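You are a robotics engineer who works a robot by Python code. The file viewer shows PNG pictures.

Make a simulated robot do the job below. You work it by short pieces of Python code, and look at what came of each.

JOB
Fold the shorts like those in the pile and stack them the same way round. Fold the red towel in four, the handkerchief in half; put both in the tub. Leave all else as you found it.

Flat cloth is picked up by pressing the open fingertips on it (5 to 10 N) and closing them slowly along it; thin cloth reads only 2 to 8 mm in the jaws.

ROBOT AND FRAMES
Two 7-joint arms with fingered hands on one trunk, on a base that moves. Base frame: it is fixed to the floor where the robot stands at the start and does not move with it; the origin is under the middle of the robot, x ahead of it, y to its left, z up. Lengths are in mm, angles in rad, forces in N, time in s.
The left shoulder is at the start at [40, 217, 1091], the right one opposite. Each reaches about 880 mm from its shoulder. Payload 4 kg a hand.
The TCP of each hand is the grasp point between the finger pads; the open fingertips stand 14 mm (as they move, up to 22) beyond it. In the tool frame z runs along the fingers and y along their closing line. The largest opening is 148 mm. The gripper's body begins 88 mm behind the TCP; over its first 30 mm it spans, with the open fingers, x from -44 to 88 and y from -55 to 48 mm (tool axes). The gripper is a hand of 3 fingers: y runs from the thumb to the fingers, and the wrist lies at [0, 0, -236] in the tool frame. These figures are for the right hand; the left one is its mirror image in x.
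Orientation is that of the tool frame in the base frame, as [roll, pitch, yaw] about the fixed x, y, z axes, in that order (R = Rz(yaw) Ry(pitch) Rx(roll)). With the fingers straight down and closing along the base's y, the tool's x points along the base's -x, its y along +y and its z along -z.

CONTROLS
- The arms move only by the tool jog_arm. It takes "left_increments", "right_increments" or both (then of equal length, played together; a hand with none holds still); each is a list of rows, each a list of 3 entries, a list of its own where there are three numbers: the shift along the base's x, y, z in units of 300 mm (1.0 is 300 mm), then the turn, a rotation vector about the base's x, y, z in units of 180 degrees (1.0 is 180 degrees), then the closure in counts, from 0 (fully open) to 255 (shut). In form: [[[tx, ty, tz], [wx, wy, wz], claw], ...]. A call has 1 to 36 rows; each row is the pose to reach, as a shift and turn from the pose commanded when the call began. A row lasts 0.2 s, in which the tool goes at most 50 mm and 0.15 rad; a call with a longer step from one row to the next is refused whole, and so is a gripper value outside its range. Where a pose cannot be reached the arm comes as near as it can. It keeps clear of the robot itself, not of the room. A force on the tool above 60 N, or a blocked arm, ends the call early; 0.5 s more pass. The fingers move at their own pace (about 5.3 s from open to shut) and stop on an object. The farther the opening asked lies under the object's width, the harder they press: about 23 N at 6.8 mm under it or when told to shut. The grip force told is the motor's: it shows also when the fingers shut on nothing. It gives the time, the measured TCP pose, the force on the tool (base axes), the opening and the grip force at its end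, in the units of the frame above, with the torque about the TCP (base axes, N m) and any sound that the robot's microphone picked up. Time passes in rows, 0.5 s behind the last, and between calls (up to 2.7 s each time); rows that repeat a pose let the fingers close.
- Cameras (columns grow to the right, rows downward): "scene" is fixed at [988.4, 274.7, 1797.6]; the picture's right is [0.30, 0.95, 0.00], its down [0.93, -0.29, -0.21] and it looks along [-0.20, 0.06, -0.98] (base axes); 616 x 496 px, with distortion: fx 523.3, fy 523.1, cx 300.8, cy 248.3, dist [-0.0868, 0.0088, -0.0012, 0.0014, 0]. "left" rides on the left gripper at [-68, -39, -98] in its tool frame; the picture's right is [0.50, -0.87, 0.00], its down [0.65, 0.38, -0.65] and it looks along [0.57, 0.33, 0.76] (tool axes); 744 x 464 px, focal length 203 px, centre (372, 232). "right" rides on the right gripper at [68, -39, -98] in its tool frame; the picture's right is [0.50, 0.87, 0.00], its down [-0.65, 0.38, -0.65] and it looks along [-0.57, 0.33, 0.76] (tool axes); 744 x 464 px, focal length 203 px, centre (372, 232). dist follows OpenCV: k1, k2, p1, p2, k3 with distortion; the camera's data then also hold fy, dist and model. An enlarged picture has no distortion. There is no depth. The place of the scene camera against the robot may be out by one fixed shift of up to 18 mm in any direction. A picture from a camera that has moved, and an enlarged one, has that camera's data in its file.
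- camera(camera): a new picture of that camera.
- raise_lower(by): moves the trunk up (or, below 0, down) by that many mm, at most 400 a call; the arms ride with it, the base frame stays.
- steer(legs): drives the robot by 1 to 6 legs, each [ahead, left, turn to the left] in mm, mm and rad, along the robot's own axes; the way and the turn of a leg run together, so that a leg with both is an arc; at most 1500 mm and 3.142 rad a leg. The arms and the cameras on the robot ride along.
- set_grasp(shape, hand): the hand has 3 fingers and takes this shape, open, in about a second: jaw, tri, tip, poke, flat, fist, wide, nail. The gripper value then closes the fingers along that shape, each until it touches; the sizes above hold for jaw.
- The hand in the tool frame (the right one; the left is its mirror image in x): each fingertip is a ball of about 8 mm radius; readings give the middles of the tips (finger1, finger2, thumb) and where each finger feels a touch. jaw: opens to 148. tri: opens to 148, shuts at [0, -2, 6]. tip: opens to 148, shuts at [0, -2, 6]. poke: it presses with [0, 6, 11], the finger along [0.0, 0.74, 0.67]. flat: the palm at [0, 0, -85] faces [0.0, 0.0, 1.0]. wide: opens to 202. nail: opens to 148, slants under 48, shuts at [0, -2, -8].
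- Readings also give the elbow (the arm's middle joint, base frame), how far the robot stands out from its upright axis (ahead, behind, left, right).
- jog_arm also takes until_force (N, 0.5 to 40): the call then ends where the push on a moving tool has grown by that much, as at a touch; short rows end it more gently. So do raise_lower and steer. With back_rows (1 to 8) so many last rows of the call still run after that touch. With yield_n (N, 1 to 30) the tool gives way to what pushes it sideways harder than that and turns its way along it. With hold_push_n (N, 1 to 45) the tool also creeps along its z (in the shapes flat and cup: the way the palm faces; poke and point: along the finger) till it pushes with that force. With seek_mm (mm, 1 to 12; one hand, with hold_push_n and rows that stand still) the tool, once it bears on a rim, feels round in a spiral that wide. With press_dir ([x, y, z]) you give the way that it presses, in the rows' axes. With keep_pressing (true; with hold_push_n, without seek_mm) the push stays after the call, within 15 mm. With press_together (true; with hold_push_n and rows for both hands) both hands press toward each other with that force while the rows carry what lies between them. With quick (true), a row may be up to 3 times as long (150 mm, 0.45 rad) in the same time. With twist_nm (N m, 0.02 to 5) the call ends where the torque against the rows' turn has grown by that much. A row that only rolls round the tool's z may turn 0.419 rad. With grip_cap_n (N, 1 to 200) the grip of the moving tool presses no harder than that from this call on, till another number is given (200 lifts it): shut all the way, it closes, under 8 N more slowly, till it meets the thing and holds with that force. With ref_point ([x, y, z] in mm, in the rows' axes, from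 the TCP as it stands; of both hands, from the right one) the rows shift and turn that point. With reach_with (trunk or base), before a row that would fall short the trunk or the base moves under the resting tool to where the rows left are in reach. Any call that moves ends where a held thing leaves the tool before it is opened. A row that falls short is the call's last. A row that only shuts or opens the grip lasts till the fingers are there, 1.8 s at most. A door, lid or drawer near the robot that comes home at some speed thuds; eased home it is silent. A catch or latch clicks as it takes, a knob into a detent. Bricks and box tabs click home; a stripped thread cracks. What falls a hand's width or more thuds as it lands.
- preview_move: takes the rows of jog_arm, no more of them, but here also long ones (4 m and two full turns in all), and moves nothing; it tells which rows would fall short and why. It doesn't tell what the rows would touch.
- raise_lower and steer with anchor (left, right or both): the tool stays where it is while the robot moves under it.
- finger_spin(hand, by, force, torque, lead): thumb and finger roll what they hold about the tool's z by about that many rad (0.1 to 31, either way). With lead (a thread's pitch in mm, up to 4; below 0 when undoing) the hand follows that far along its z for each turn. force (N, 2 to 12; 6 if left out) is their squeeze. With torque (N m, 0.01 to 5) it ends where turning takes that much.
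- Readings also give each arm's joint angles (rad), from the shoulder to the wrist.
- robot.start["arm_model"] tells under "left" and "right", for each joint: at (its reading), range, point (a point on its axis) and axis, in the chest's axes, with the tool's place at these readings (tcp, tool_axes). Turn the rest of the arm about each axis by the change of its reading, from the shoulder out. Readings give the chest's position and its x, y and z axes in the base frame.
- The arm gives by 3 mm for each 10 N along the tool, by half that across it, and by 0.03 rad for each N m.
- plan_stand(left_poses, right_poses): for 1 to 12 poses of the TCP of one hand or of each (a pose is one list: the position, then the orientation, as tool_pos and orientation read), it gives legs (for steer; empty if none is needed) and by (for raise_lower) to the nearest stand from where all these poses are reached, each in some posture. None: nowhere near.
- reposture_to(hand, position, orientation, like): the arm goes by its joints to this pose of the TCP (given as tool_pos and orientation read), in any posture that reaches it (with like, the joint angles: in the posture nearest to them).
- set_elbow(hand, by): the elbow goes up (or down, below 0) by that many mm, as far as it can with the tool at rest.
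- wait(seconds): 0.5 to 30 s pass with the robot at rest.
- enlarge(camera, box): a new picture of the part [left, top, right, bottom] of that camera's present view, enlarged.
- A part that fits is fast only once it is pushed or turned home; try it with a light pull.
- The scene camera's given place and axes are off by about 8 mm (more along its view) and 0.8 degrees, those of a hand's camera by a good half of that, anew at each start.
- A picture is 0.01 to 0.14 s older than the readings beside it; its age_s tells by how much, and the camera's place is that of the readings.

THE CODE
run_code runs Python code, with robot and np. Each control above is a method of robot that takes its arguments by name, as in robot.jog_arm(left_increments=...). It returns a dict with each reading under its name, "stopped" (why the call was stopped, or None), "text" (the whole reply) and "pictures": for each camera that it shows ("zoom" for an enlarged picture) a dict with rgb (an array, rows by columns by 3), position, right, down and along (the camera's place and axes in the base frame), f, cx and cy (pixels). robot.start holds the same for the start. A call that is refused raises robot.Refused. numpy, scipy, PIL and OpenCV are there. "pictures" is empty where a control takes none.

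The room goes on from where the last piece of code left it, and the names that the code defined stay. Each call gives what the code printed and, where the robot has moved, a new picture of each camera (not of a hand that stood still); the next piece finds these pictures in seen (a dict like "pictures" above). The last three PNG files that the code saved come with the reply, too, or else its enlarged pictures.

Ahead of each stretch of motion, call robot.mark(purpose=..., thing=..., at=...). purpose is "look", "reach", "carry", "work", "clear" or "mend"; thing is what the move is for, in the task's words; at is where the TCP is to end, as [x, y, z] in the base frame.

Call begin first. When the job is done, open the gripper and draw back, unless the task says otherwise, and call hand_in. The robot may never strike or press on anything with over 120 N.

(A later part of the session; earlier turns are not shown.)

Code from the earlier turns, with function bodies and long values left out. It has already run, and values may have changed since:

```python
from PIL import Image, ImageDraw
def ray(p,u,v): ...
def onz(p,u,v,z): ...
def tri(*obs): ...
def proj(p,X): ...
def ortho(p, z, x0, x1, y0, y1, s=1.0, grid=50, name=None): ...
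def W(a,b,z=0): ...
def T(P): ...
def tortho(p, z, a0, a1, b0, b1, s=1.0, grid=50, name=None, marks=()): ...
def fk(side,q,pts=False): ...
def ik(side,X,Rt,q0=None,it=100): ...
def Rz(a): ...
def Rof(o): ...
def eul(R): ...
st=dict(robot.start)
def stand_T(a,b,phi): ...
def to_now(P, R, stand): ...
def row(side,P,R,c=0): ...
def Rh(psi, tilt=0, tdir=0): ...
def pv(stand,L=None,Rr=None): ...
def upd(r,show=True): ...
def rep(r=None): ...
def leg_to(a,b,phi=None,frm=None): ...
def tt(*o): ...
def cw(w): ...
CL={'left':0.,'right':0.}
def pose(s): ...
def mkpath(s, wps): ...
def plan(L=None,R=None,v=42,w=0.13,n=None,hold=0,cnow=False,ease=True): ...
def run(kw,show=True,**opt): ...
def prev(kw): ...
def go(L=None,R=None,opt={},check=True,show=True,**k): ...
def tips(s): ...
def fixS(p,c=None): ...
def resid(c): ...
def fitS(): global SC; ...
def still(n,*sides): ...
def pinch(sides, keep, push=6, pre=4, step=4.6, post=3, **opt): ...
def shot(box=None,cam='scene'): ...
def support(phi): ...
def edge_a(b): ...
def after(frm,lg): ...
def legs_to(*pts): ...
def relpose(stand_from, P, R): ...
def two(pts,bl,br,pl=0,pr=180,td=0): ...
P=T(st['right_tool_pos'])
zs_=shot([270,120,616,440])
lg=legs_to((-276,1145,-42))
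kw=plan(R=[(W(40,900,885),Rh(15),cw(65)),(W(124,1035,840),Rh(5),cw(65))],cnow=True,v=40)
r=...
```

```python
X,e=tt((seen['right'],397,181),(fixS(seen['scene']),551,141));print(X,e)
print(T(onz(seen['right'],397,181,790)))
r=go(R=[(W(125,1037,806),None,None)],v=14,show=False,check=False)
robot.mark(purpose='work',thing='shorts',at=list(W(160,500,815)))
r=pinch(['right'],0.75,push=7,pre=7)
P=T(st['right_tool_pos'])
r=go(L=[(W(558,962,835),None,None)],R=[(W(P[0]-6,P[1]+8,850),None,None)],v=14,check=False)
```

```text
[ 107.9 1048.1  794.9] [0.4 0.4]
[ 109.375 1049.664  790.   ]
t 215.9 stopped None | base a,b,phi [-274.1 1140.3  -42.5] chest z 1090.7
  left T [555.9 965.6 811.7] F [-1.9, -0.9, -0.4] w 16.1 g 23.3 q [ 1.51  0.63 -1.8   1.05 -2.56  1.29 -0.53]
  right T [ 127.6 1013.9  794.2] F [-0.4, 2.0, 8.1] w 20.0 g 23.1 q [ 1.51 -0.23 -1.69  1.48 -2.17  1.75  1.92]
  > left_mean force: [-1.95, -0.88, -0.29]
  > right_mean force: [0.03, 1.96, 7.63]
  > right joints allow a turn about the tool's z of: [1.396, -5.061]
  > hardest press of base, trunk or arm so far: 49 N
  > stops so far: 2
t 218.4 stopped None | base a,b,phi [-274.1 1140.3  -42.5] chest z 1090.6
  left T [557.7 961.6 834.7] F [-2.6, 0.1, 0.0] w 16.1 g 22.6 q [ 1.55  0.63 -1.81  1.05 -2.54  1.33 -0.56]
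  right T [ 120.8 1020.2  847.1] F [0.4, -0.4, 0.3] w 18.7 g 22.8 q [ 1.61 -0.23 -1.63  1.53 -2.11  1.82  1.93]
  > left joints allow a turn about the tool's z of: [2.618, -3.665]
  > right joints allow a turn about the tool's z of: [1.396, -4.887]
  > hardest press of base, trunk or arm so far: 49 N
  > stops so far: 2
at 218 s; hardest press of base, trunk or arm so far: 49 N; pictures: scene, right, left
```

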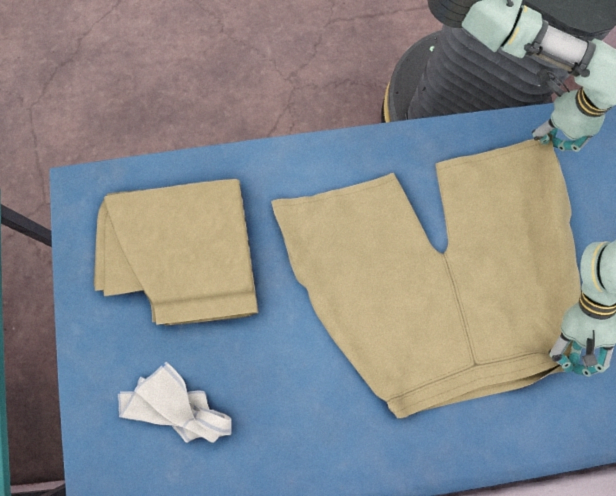

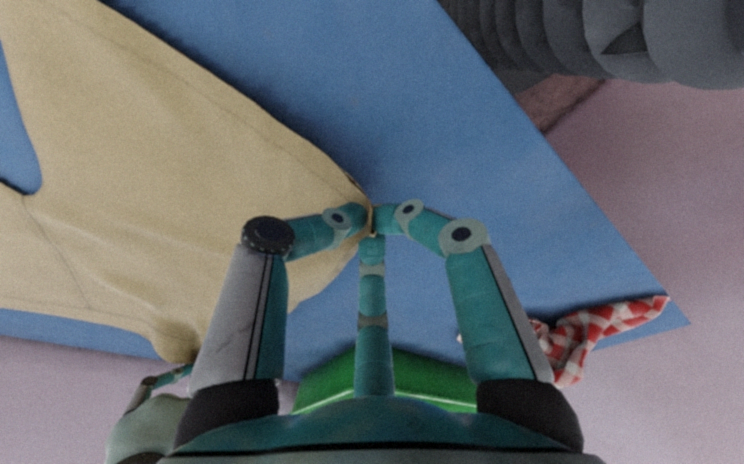

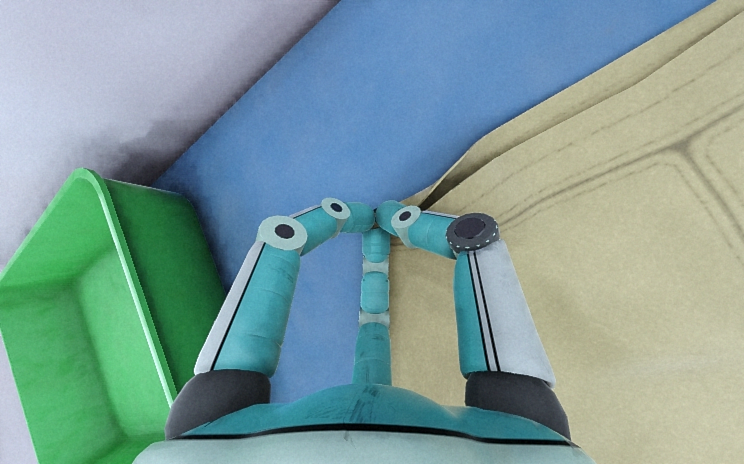

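```python
C0=np.array([310,775.]);tv=np.array([0.996,0.09]);nv=np.array([-0.09,0.996])
def N(t,n,h): 
    p=C0+t*tv+n*nv;return W(p[0],p[1],785+h)
r=go(L=[(N(268,145,95),Rh(0,41,-5),None),(N(274,112,125),Rh(0,42,-8),None)],R=[(N(-160,220,160),Rh(5,3,90),None),(N(-150,122,235),Rh(5,10,90),None)],v=25)
lg=legs_to((-277,1140-238,None))
r=upd(robot.steer(legs=lg))
```

```text
preview 11 rows: every row is in reach
t 221.1 stopped None | base a,b,phi [-274.1 1140.3  -42.5] chest z 1090.6
  left T [573.2 911.2 910.8] F [-2.8, 0.2, -0.9] w 16.1 g 22.7 q [ 1.64  0.53 -1.74  0.88 -2.46  1.3  -0.66]
  right T [ 149.5  882.6 1020.3] F [0.8, -0.1, 0.1] w 18.7 g 23.3 q [ 1.88 -0.   -1.52  1.2  -1.82  2.01  1.32]
  > left joints allow a turn about the tool's z of: [2.443, -3.84]
  > right joints allow a turn about the tool's z of: [1.745, -4.189]
  > hardest press of base, trunk or arm so far: 49 N
  > stops so far: 2
leg [ 158.79 -177.75    0.  ] clearance [34. 34. 34. 34. 34. 34. 34. 34. 34. 34.]
t 223.8 stopped None | base a,b,phi [-272.1  899.3  -42.6] chest z 1090.6
  left T [570.3 669.7 911. ] F [-2.9, -0.2, -0.2] w 16.1 g 22.7 q [ 1.64  0.53 -1.74  0.89 -2.46  1.3  -0.66]
  right T [ 146.4  641.6 1020.2] F [1.3, 0.0, 0.4] w 18.7 g 23.1 q [ 1.88 -0.   -1.52  1.2  -1.82  2.01  1.32]
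  > hardest press of base, trunk or arm so far: 49 N
  > stops so far: 2
at 224 s; hardest press of base, trunk or arm so far: 49 N; pictures: scene, right, left
```

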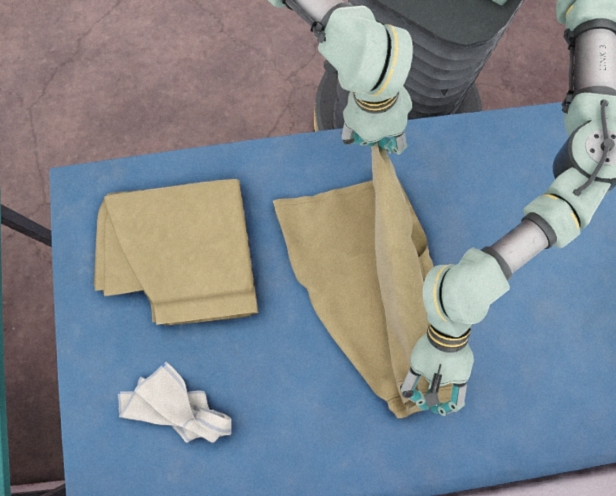

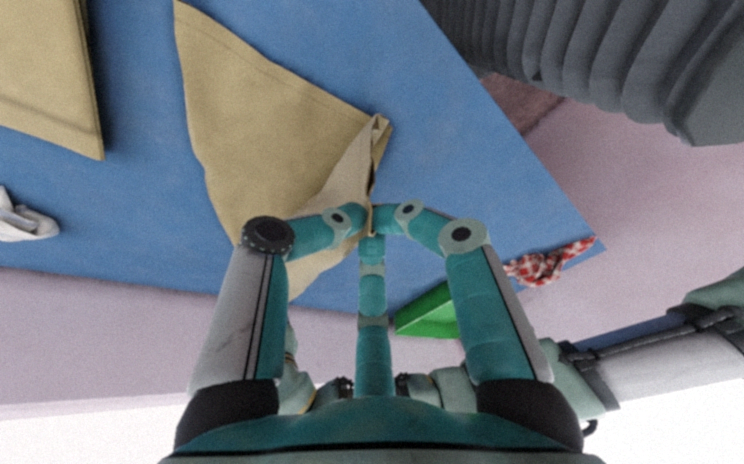

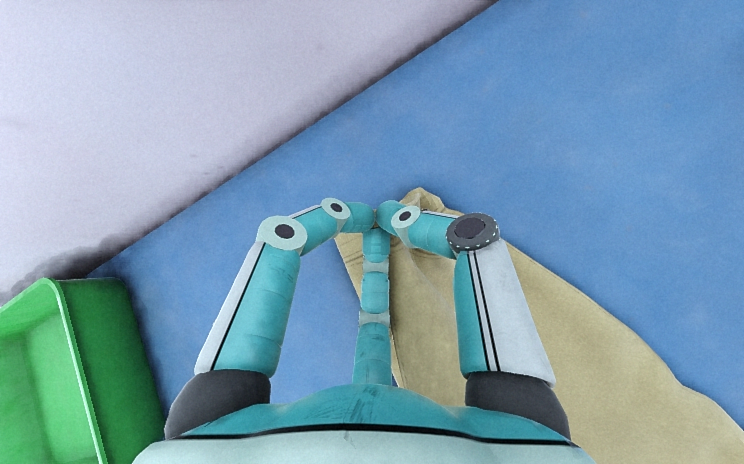

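```python
zs_=shot([260,130,560,430]);tortho(zs_,790,60,650,420,900,s=1.5,grid=50,name='o1.png')
zr_=shot([300,80,440,190],'right');Image.fromarray(zr_['rgb']).save('o2.png')
zl=shot([290,160,490,300],'left');Image.fromarray(zl['rgb']).save('o3.png')
print(T(onz(seen['right'],378,114,795)),T(onz(seen['right'],392,126,788)),T(onz(seen['left'],335,240,800)))
```

```text
[127.96  677.967 795.   ] [130.427 707.993 788.   ] [587.414 743.412 800.   ]
at 224 s; hardest press of base, trunk or arm so far: 49 N; pictures: o1.png, o2.png, o3.png
```

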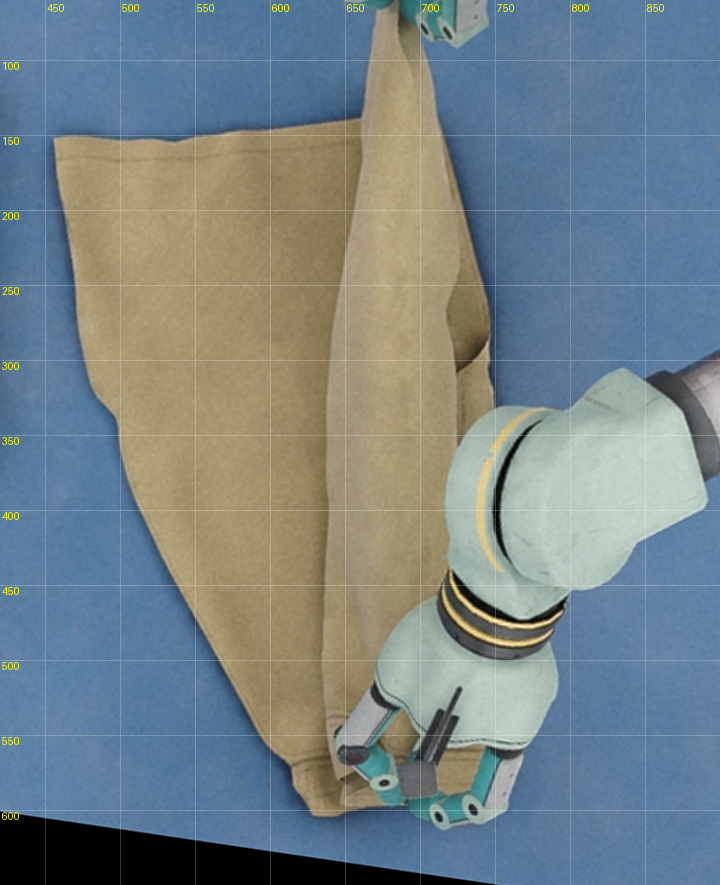

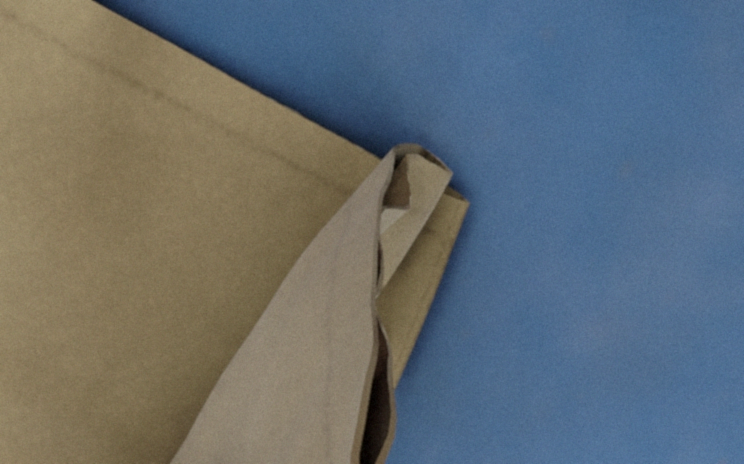

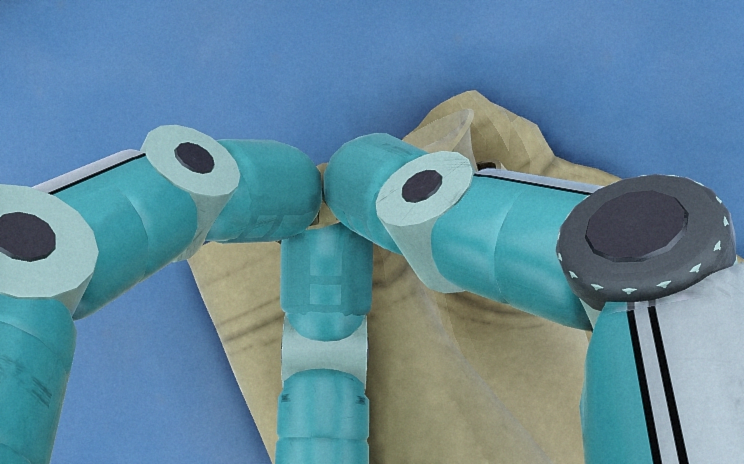

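```python
robot.mark(purpose='mend',thing='shorts',at=list(N(-175,-228,42)))
r=go(L=[(N(265,-40,150),None,None),(N(265,55,125),None,None)],R=[(N(-165,-40,250),None,None),(N(-165,55,222),Rh(5,14,90),None)],v=25)
zs_=shot([260,130,560,430]);tortho(zs_,790,60,650,420,900,s=1.5,grid=50,name='o1.png')
```

```text
preview 10 rows: every row is in reach
t 226.9 stopped None | base a,b,phi [-272.1  899.3  -42.7] chest z 1090.6
  left T [568.1 852.9 909.6] F [-2.9, -0.6, 0.1] w 16.1 g 22.9 q [ 1.7   1.05 -1.78  1.44 -2.54  1.32 -0.63]
  right T [ 140.5  814.3 1006.8] F [1.0, -0.4, 0.3] w 18.7 g 22.9 q [ 1.82 -0.24 -1.38  1.32 -1.81  1.89  1.75]
  > left joints allow a turn about the tool's z of: [2.618, -3.84]
  > right joints allow a turn about the tool's z of: [1.745, -4.712]
  > hardest press of base, trunk or arm so far: 49 N
  > stops so far: 2
at 227 s; hardest press of base, trunk or arm so far: 49 N; pictures: scene, right, left, o1.png
```

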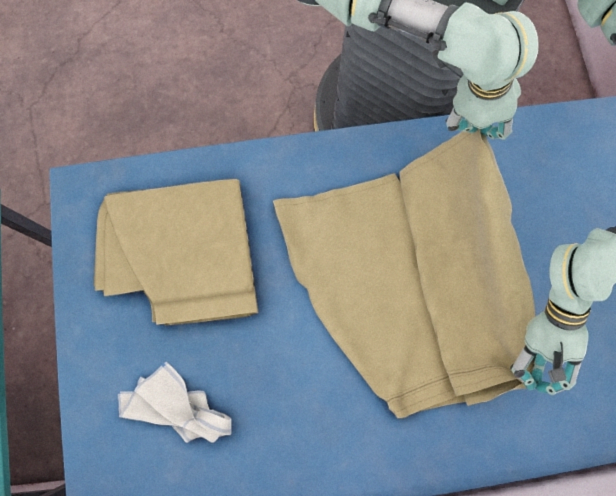

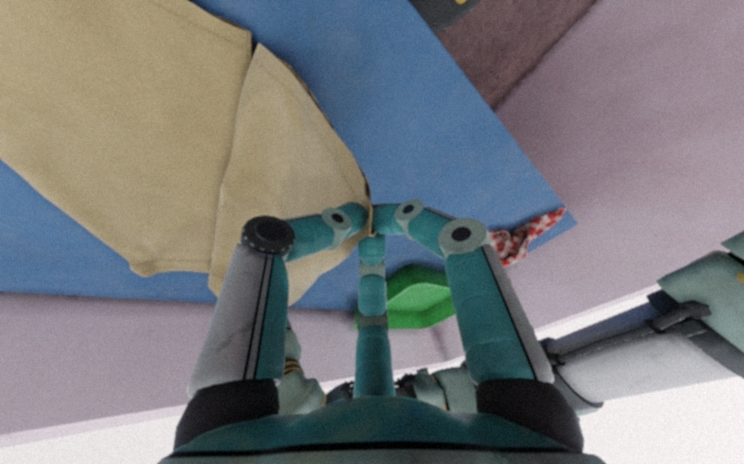

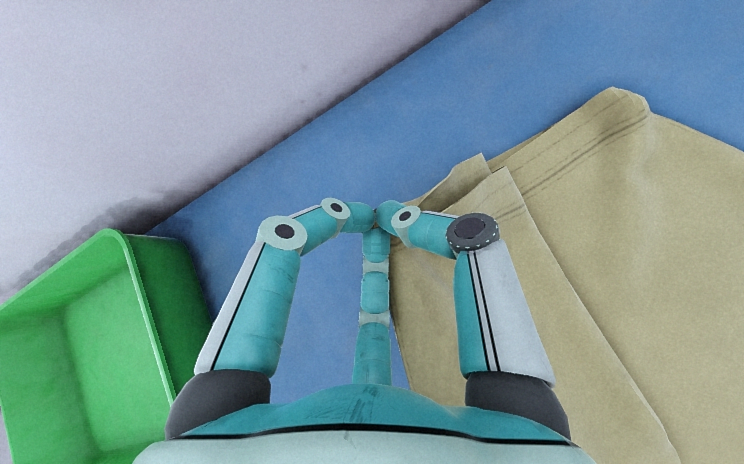

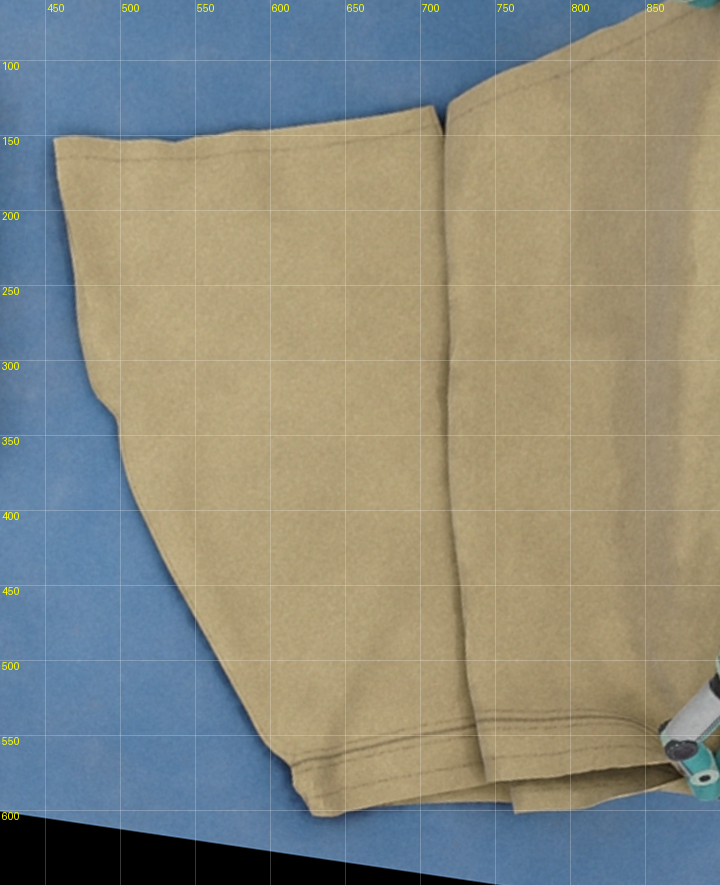

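```python
r=go(L=[(N(262,30,178),None,None),(N(262,62,155),None,None),(N(263,55,132),None,None)],R=[(N(-158,35,298),None,None),(N(-158,68,275),None,None),(N(-162,62,240),None,None)],v=22)
zs_=shot([260,130,560,430]);tortho(zs_,790,60,650,420,900,s=1.5,grid=50,name='o1.png')
```

```text
preview 9 rows: every row is in reach
t 229.6 stopped None | base a,b,phi [-272.1  899.3  -42.7] chest z 1091.6
  left T [566.9 854.2 917.2] F [-2.8, -0.4, -0.2] w 16.1 g 23.3 q [ 1.71  1.06 -1.77  1.44 -2.54  1.34 -0.64]
  right T [ 142.7  823.3 1025. ] F [1.0, -0.1, 0.5] w 18.7 g 22.8 q [ 1.85 -0.27 -1.36  1.27 -1.81  1.93  1.73]
  > left joints allow a turn about the tool's z of: [2.618, -3.84]
  > right joints allow a turn about the tool's z of: [1.571, -4.712]
  > hardest press of base, trunk or arm so far: 49 N
  > stops so far: 2
at 230 s; hardest press of base, trunk or arm so far: 49 N; pictures: scene, right, left, o1.png
```

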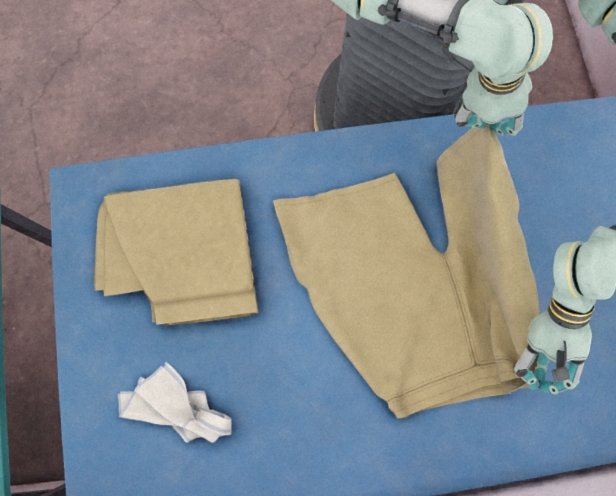

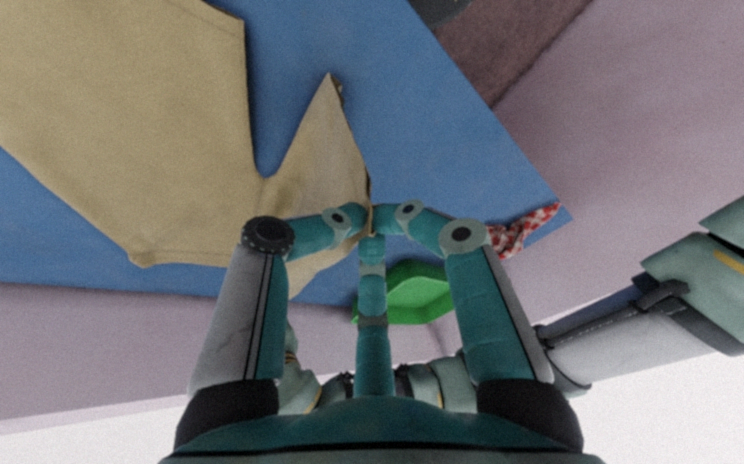

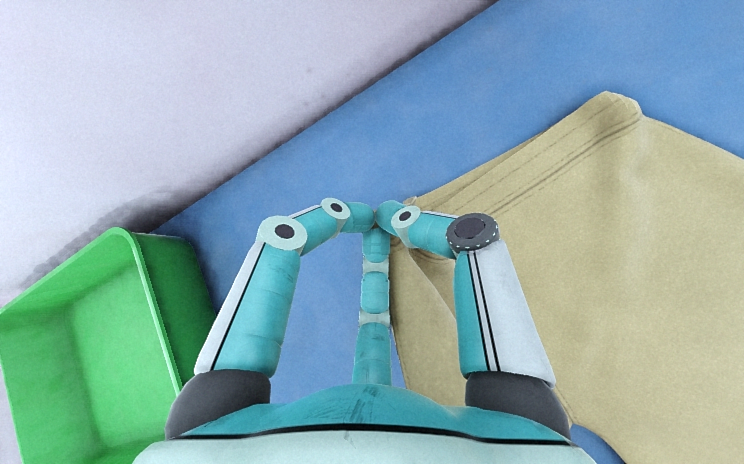

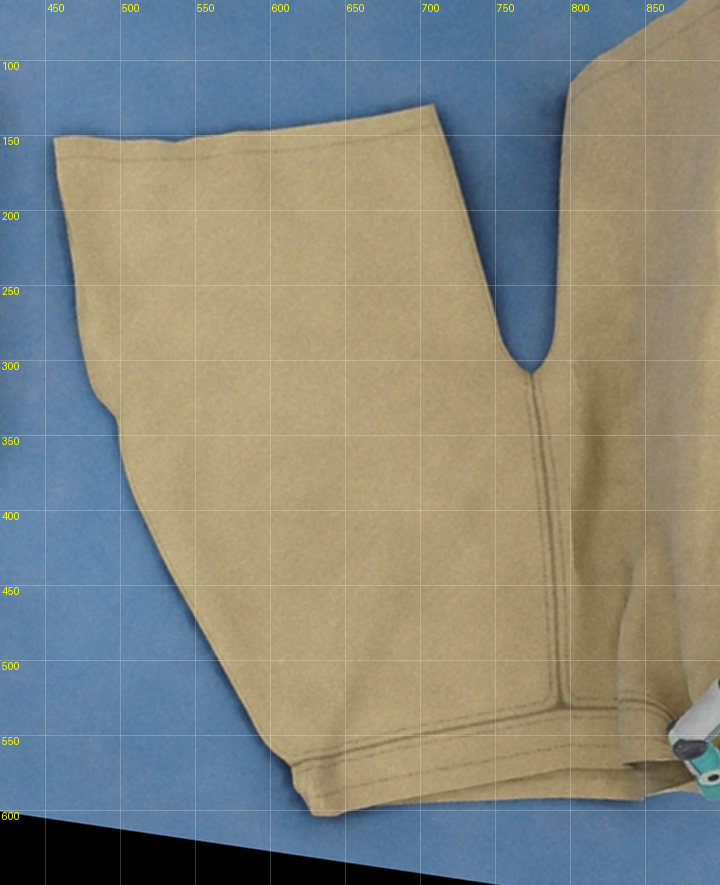

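```python
robot.mark(purpose='work',thing='shorts',at=list(N(-172,-222,42)))
L=[(N(264,0,126),None,None),(N(266,-55,110),None,None),(N(268,-95,76),Rh(0,42,-5),None),(N(268,-118,42),Rh(0,42,-3),None)]
R=[(N(-163,-15,226),None,None),(N(-165,-105,193),Rh(5,18,90),None),(N(-168,-180,120),Rh(5,22,90),None),(N(-170,-222,42),Rh(5,25,90),None)]
r=go(L=L,R=R,v=24)
zs_=shot([260,130,560,430]);tortho(zs_,790,60,650,420,900,s=1.5,grid=50,name='o1.png')
```

```text
preview 17 rows: every row is in reach
t 233.9 stopped None | base a,b,phi [-272.1  899.3  -42.7] chest z 1091.6
  left T [588.9 680.9 826.7] F [-4.2, -0.2, 0.1] w 16.1 g 23.6 q [ 1.47  0.45 -1.71  0.65 -2.46  1.15 -0.67]
  right T [161.8 537.1 826.6] F [1.4, 0.0, 1.0] w 18.7 g 23.2 q [ 1.5   0.08 -1.58  0.84 -1.76  1.81  0.91]
  > left joints allow a turn about the tool's z of: [2.443, -3.84]
  > right joints allow a turn about the tool's z of: [2.094, -3.84]
  > hardest press of base, trunk or arm so far: 49 N
  > stops so far: 2
at 234 s; hardest press of base, trunk or arm so far: 49 N; pictures: scene, right, left, o1.png
```

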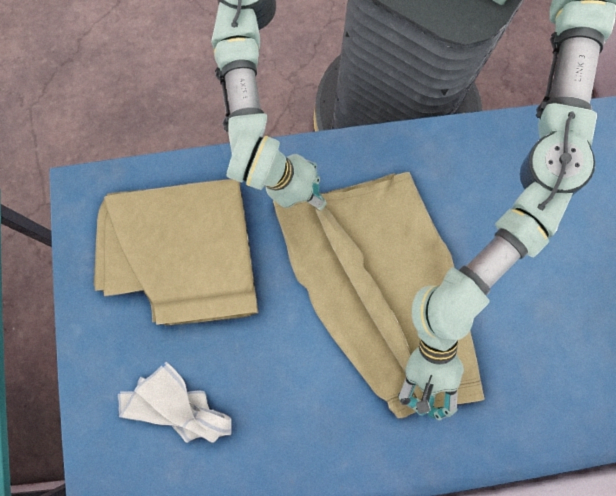

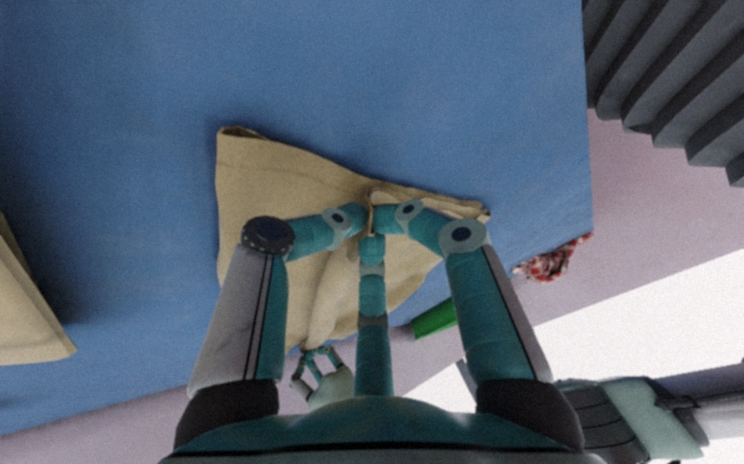

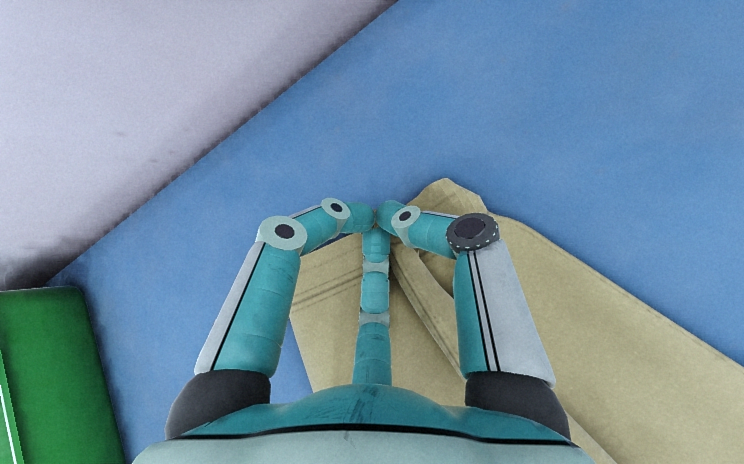

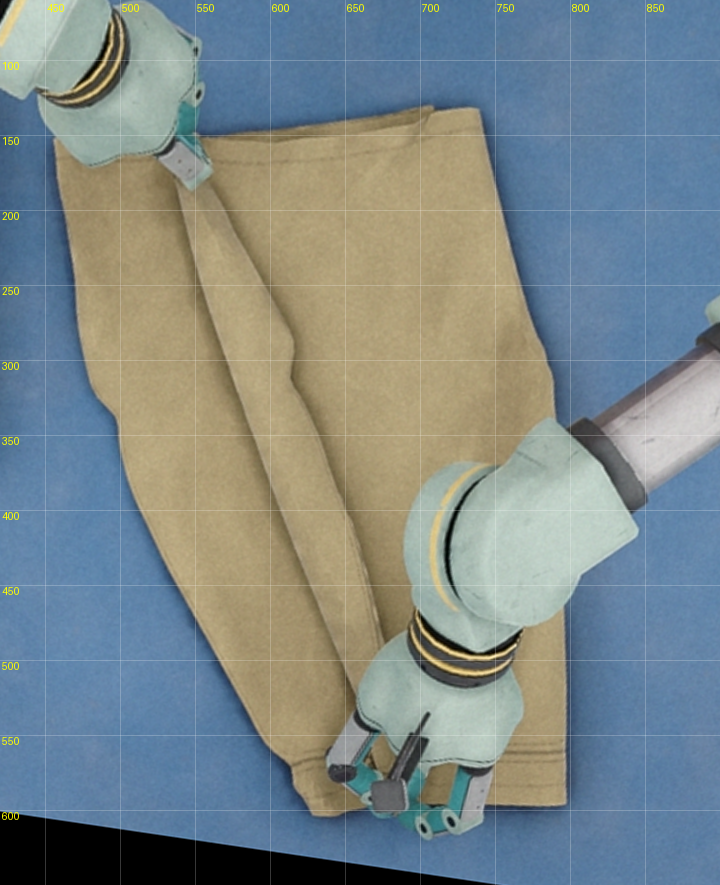

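```python
r=go(L=[(W(586,679,822),None,None),(W(584,678,816),None,None)],R=[(W(165,520,822),Rh(5,30,90),None),(W(167,508,813),Rh(5,32,90),None)],v=10,show=False)
robot.mark(purpose='clear',thing='shorts',at=list(W(167,500,830)))
r=run(plan(L=[(W(584,676,828),None,cw(48))],R=[(W(167,503,824),None,cw(48))],n=7,cnow=True,ease=False))
zs_=shot([260,130,560,430]);tortho(zs_,790,60,650,420,900,s=1.5,grid=50,name='o1.png')
for s in('left','right'): print(s,[np.round(T(t),1) for t in tips(s)])
```

```text
preview 5 rows: right hand would fall short: row 5 (row 5: the arm is stretched; short by 5.0 mm and 0.017 rad; the last pose is in reach with the trunk moved by -50.0 mm; with reach_with the robot looks for a place from which the rows are in reach)
Traceback (most recent call last):
  File "code79", line 2, in <module>
    r=go(L=[(W(586,679,822),None,None),(W(584,678,816),None,None)],R=[(W(165,520,822),Rh(5,30,90),None),(W(167,508,813),Rh(5,32,90),None)],v=10,show=False)
  File "code16", line 42, in go
    if check and not prev(kw): raise RuntimeError('not in reach')
                               ^^^^^^^^^^^^^^^^^^^^^^^^^^^^^^^^^^
RuntimeError: not in reach
at 234 s; hardest press of base, trunk or arm so far: 49 N; pictures: scene
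```

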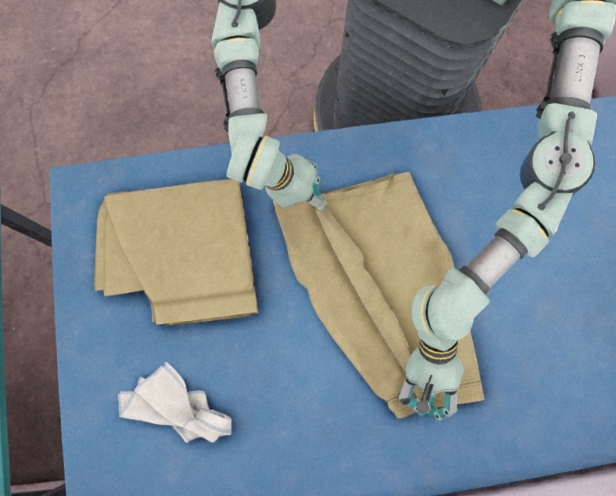

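```python
robot.mark(purpose='work',thing='shorts',at=list(W(167,508,813)))
r=go(L=[(W(586,679,822),None,None),(W(584,678,816),None,None)],R=[(W(165,520,822),Rh(5,24,90),None),(W(167,508,813),Rh(5,22,90),None)],v=10,show=False)
robot.mark(purpose='clear',thing='shorts',at=list(W(167,500,830)))
r=run(plan(L=[(W(584,676,828),None,cw(48))],R=[(W(167,504,821),None,cw(48))],n=7,cnow=True,ease=False))
zs_=shot([260,130,560,430]);tortho(zs_,790,60,650,420,900,s=1.5,grid=50,name='o1.png')
for s in('left','right'): print(s,[np.round(T(t),1) for t in tips(s)])
```

```text
preview 5 rows: every row is in reach
t 238.3 stopped None | base a,b,phi [-272.1  899.3  -42.7] chest z 1091.6
  left T [582.6 675.5 828.6] F [-0.8, -0.2, -0.3] w 48.6 g 0.1 q [ 1.48  0.45 -1.73  0.69 -2.48  1.17 -0.65]
  right T [165.7 504.6 820.9] F [-0.2, -0.2, 1.3] w 49.1 g 0.0 q [ 1.51  0.04 -1.63  0.68 -1.76  1.85  0.77]
  > left joints allow a turn about the tool's z of: [2.443, -3.84]
  > right joints allow a turn about the tool's z of: [2.269, -3.665]
  > hardest press of base, trunk or arm so far: 49 N
  > stops so far: 2
left [array([607.8, 691.5, 842.1]), array([567.2, 689.4, 806.3]), array([585.8, 643.2, 825.2])]
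right [array([136.4, 519.9, 820.8]), array([192.1, 523.8, 822.3]), array([169.2, 476.6, 803.2])]
at 238 s; hardest press of base, trunk or arm so far: 49 N; pictures: scene, right, left, o1.png
```

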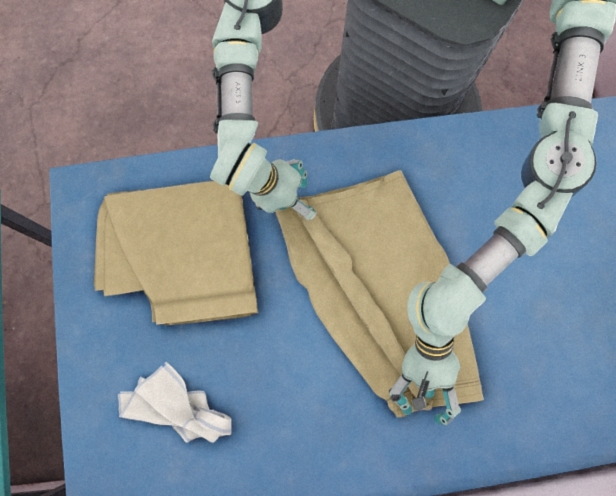

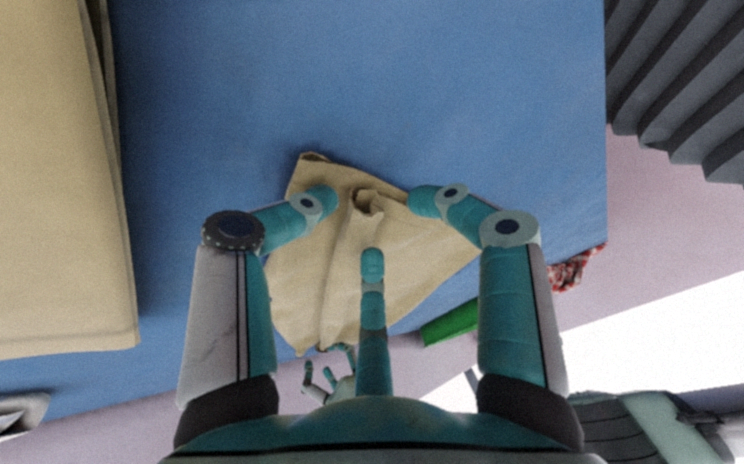

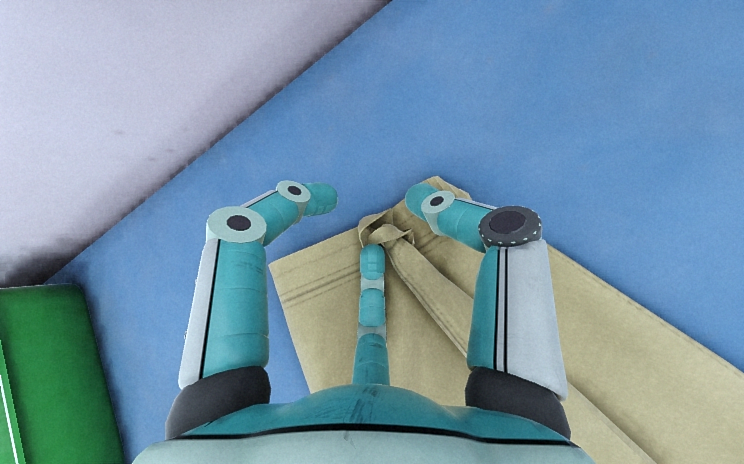

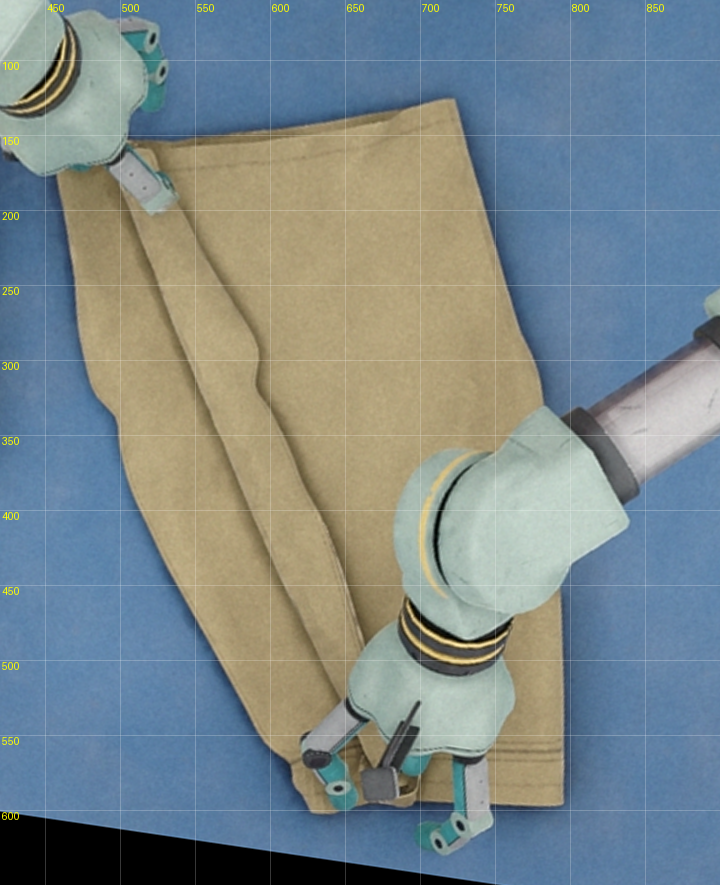

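```python
robot.mark(purpose='reach',thing='shorts',at=list(W(400,688,800)))
F=stand_T(-228,600,0)
Lp,Lr=relpose(F,W(400,688,880),Rh(12));Rp,Rr=relpose(F,W(228,606,880),Rh(12))
print(T(Lp),T(Rp))
kw=plan(L=[(W(560,665,885),Rh(-3,36,-5),None),(Lp,Lr,None)],R=[(W(160,508,875),Rh(0,16,90),None),(Rp,Rr,None)],v=38)
if prev(kw):
    r=run(kw,show=False)
    r=upd(robot.steer(legs=legs_to((-230,603,0))))
zs_=shot([260,130,560,430]);tortho(zs_,790,60,650,420,900,s=1.5,grid=50,name='o1.png')
```

```text
[249.105 538.078 880.   ] [ 67.094 594.47  880.   ]
preview 13 rows: every row is in reach
leg [ 150.54 -266.8     0.75] clearance [35. 39. 43. 47. 49. 50. 51. 50. 49. 47.]
t 245.0 stopped None | base a,b,phi [-233.3  603.6    0.2] chest z 1088.4
  left T [396.5 692.4 879.1] F [0.2, 0.3, -0.6] w 48.9 g 0.2 q [ 1.69  0.2  -1.73  0.98 -2.    1.85 -1.18]
  right T [225.3 609.7 880. ] F [-0.8, 0.0, 0.7] w 49.1 g 0.0 q [ 1.66  0.22 -1.59  1.72 -2.1   1.9   2.26]
  > hardest press of base, trunk or arm so far: 49 N
  > stops so far: 2
at 245 s; hardest press of base, trunk or arm so far: 49 N; pictures: scene, right, left, o1.png
```

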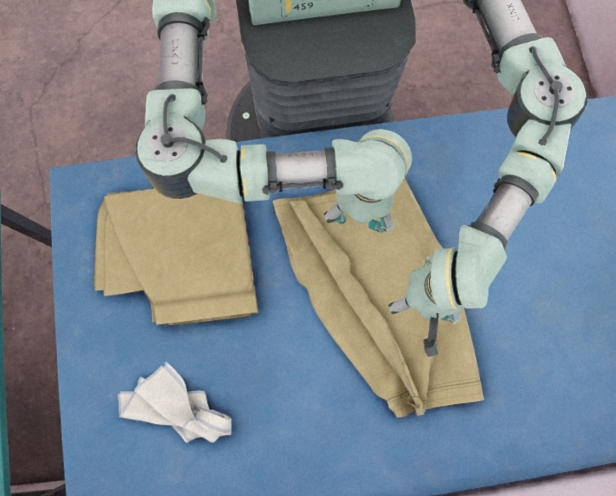

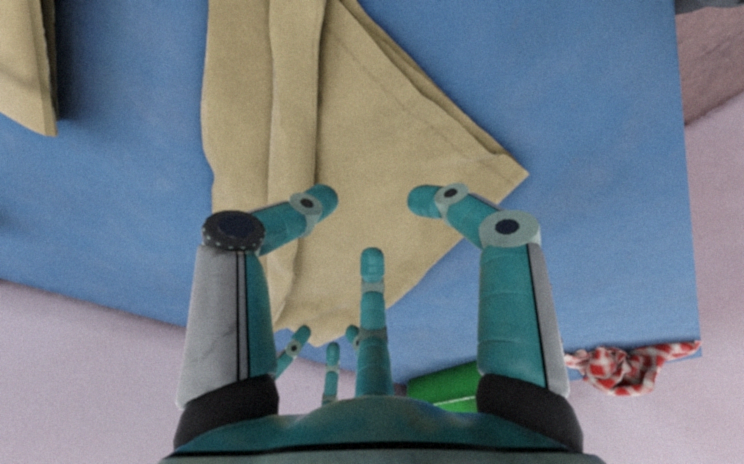

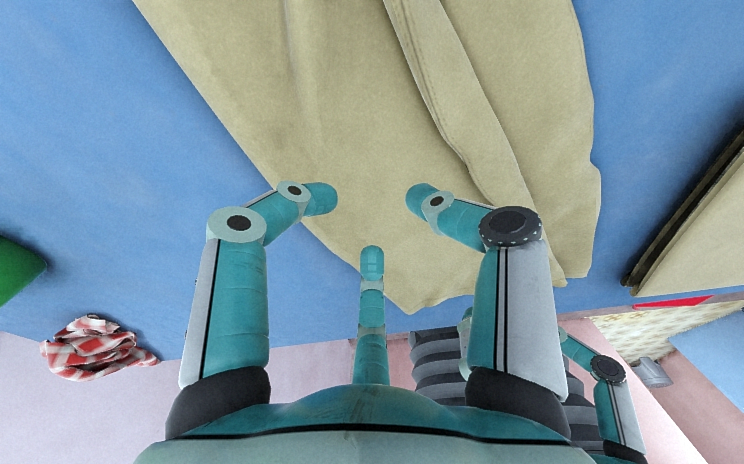

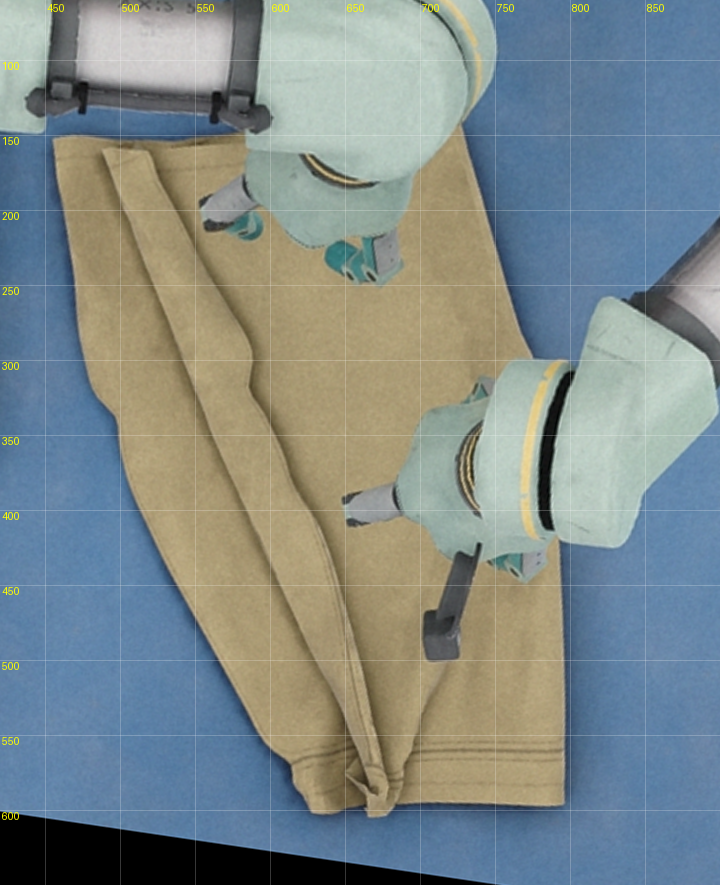

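```python
r=go(L=[(W(394,682,801),None,None)],R=[(W(226,604,801),None,None)],v=18,show=False,check=False)
robot.mark(purpose='work',thing='shorts',at=list(W(400,632,800)))
r=go(L=[(W(400,632,800),None,None)],R=[(W(232,554,800),None,None)],v=9)
zs_=shot([260,130,560,430]);tortho(zs_,790,60,650,420,900,s=1.5,grid=50,name='o1.png')
```

```text
preview 8 rows: every row is in reach
t 249.0 stopped None | base a,b,phi [-233.3  603.5    0.2] chest z 1088.4
  left T [400.5 631.3 800.7] F [0.0, 1.2, 1.3] w 47.6 g 0.1 q [ 1.54  0.02 -1.74  0.77 -2.01  1.73 -1.14]
  right T [232.4 553.8 800.7] F [0.0, 0.9, 1.3] w 48.4 g 0.0 q [ 1.52  0.36 -1.66  1.79 -2.2   1.78  2.24]
  > left joints allow a turn about the tool's z of: [1.745, -4.363]
  > right joints allow a turn about the tool's z of: [1.222, -5.411]
  > hardest press of base, trunk or arm so far: 49 N
  > stops so far: 2
at 249 s; hardest press of base, trunk or arm so far: 49 N; pictures: scene, right, left, o1.png
```

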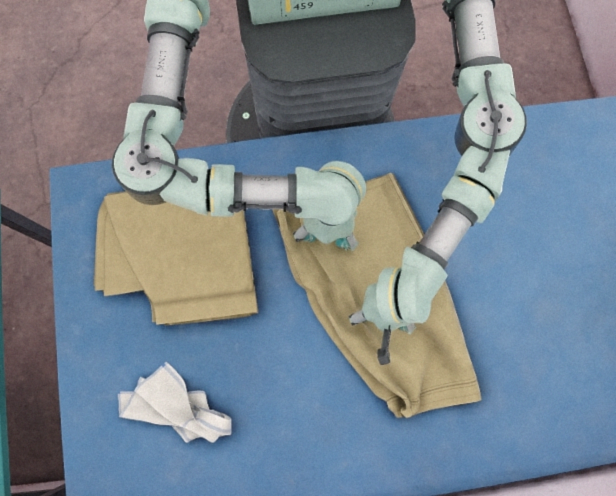

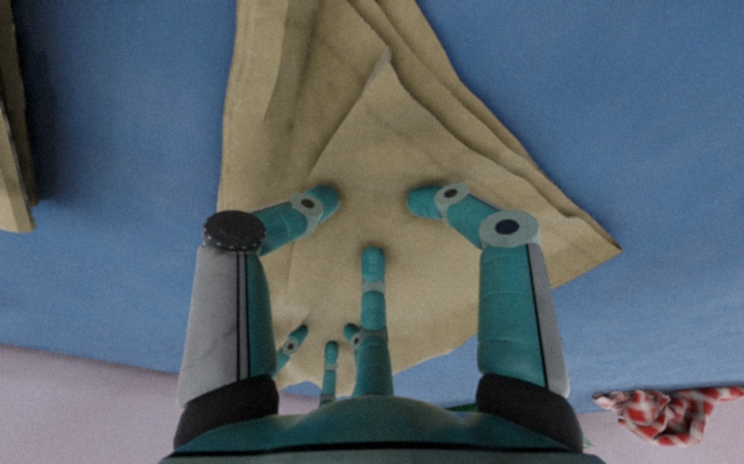

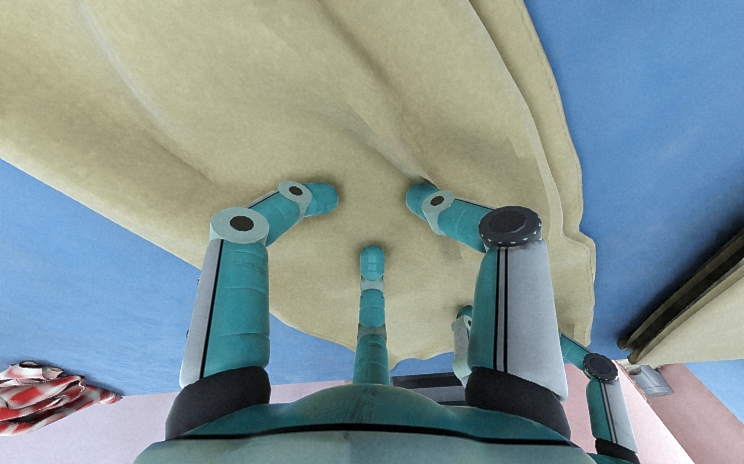

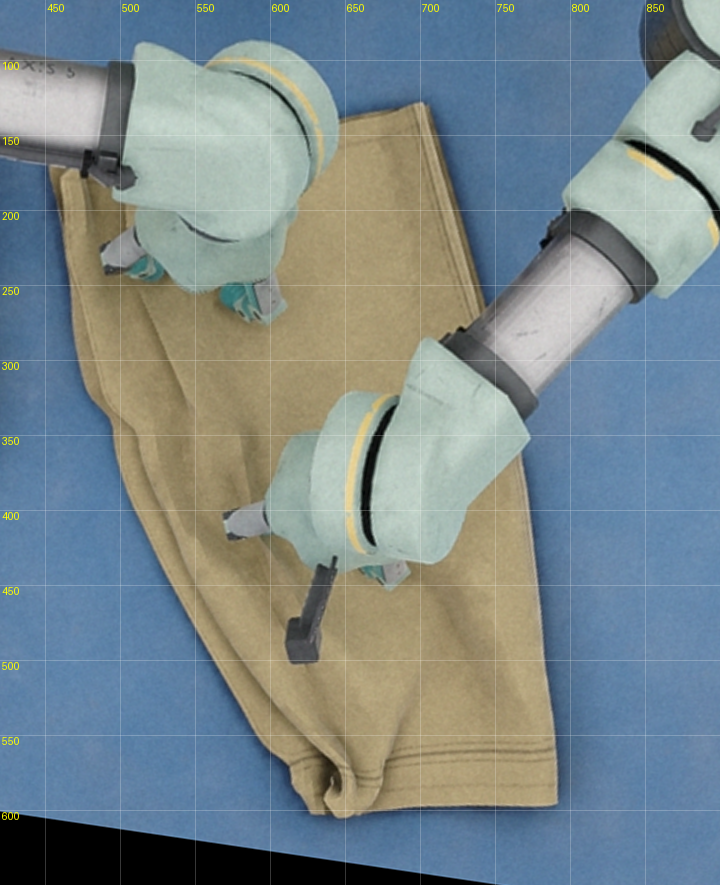

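```python
r=go(L=[(W(399,640,800),None,None)],R=[(W(230,567,800),None,None)],v=6,check=False,show=False)
robot.mark(purpose='reach',thing='shorts',at=list(N(15,-290,15)))
tf=15;nL=-42;nR=-263;w0=90;off=(8+w0/2)/2
L=[(W(395,650,850),Rh(18),cw(w0)),(N(tf,nL+off,70),Rh(65),cw(w0))]
R=[(W(232,565,850),Rh(25),cw(w0)),(N(tf,nR-off,70),Rh(125),cw(w0))]
r=go(L=L,R=R,v=30,cnow=False)
def ontn(X):
    q=T(X);d=q[:2]-C0;return np.array([d@tv,d@nv,q[2]])
for s in('left','right'): print(s,[np.round(ontn(t),1) for t in tips(s)])
```

```text
preview 17 rows: every row is in reach
t 254.8 stopped None | base a,b,phi [-233.3  603.5    0.2] chest z 1083.5
  left T [325.9 762.4 854. ] F [-0.2, -0.5, -1.1] w 89.4 g 0.1 q [ 1.62  0.52 -1.63  1.5  -2.12  1.86 -0.06]
  right T [351.4 488.7 854.3] F [-0.4, -0.1, 0.3] w 89.7 g 0.1 q [ 1.76  0.35 -1.89  1.31 -1.83  1.65 -0.19]
  > left joints allow a turn about the tool's z of: [2.967, -3.491]
  > right joints allow a turn about the tool's z of: [3.316, -2.793]
  > hardest press of base, trunk or arm so far: 49 N
  > stops so far: 2
left [array([ 14.5,  39.5, 847.6]), array([-31.2, -40. , 847.3]), array([ 61.1, -40.3, 848.5])]
right [array([  15.2, -340.5,  848.4]), array([ -30.4, -262.5,  847.8]), array([  61.4, -262.6,  847.7])]
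at 255 s; hardest press of base, trunk or arm so far: 49 N; pictures: scene, right, left
```

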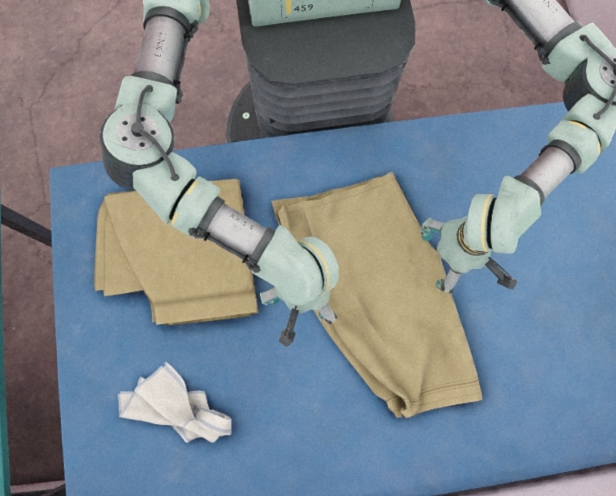

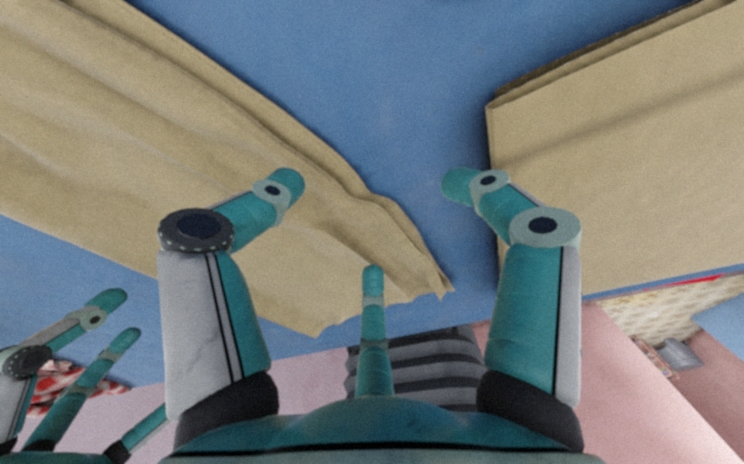

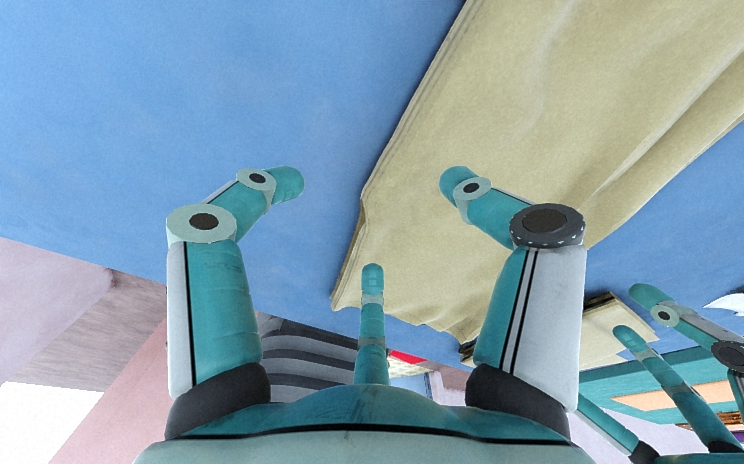

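```python
mk=[T(t) for s in('left','right') for t in tips(s)]
a=tortho(seen['right'],790,130,450,420,640,s=2.6,grid=50,marks=mk);b=tortho(seen['left'],792,130,450,640,860,s=2.6,grid=50,marks=mk)
Image.fromarray(np.hstack([a,b])).save('o2.png')
zs_=shot([260,130,560,430]);tortho(zs_,790,60,650,420,900,s=1.5,grid=50,name='o1.png',marks=mk)
```

```text
at 255 s; hardest press of base, trunk or arm so far: 49 N; pictures: o2.png, o1.png
```

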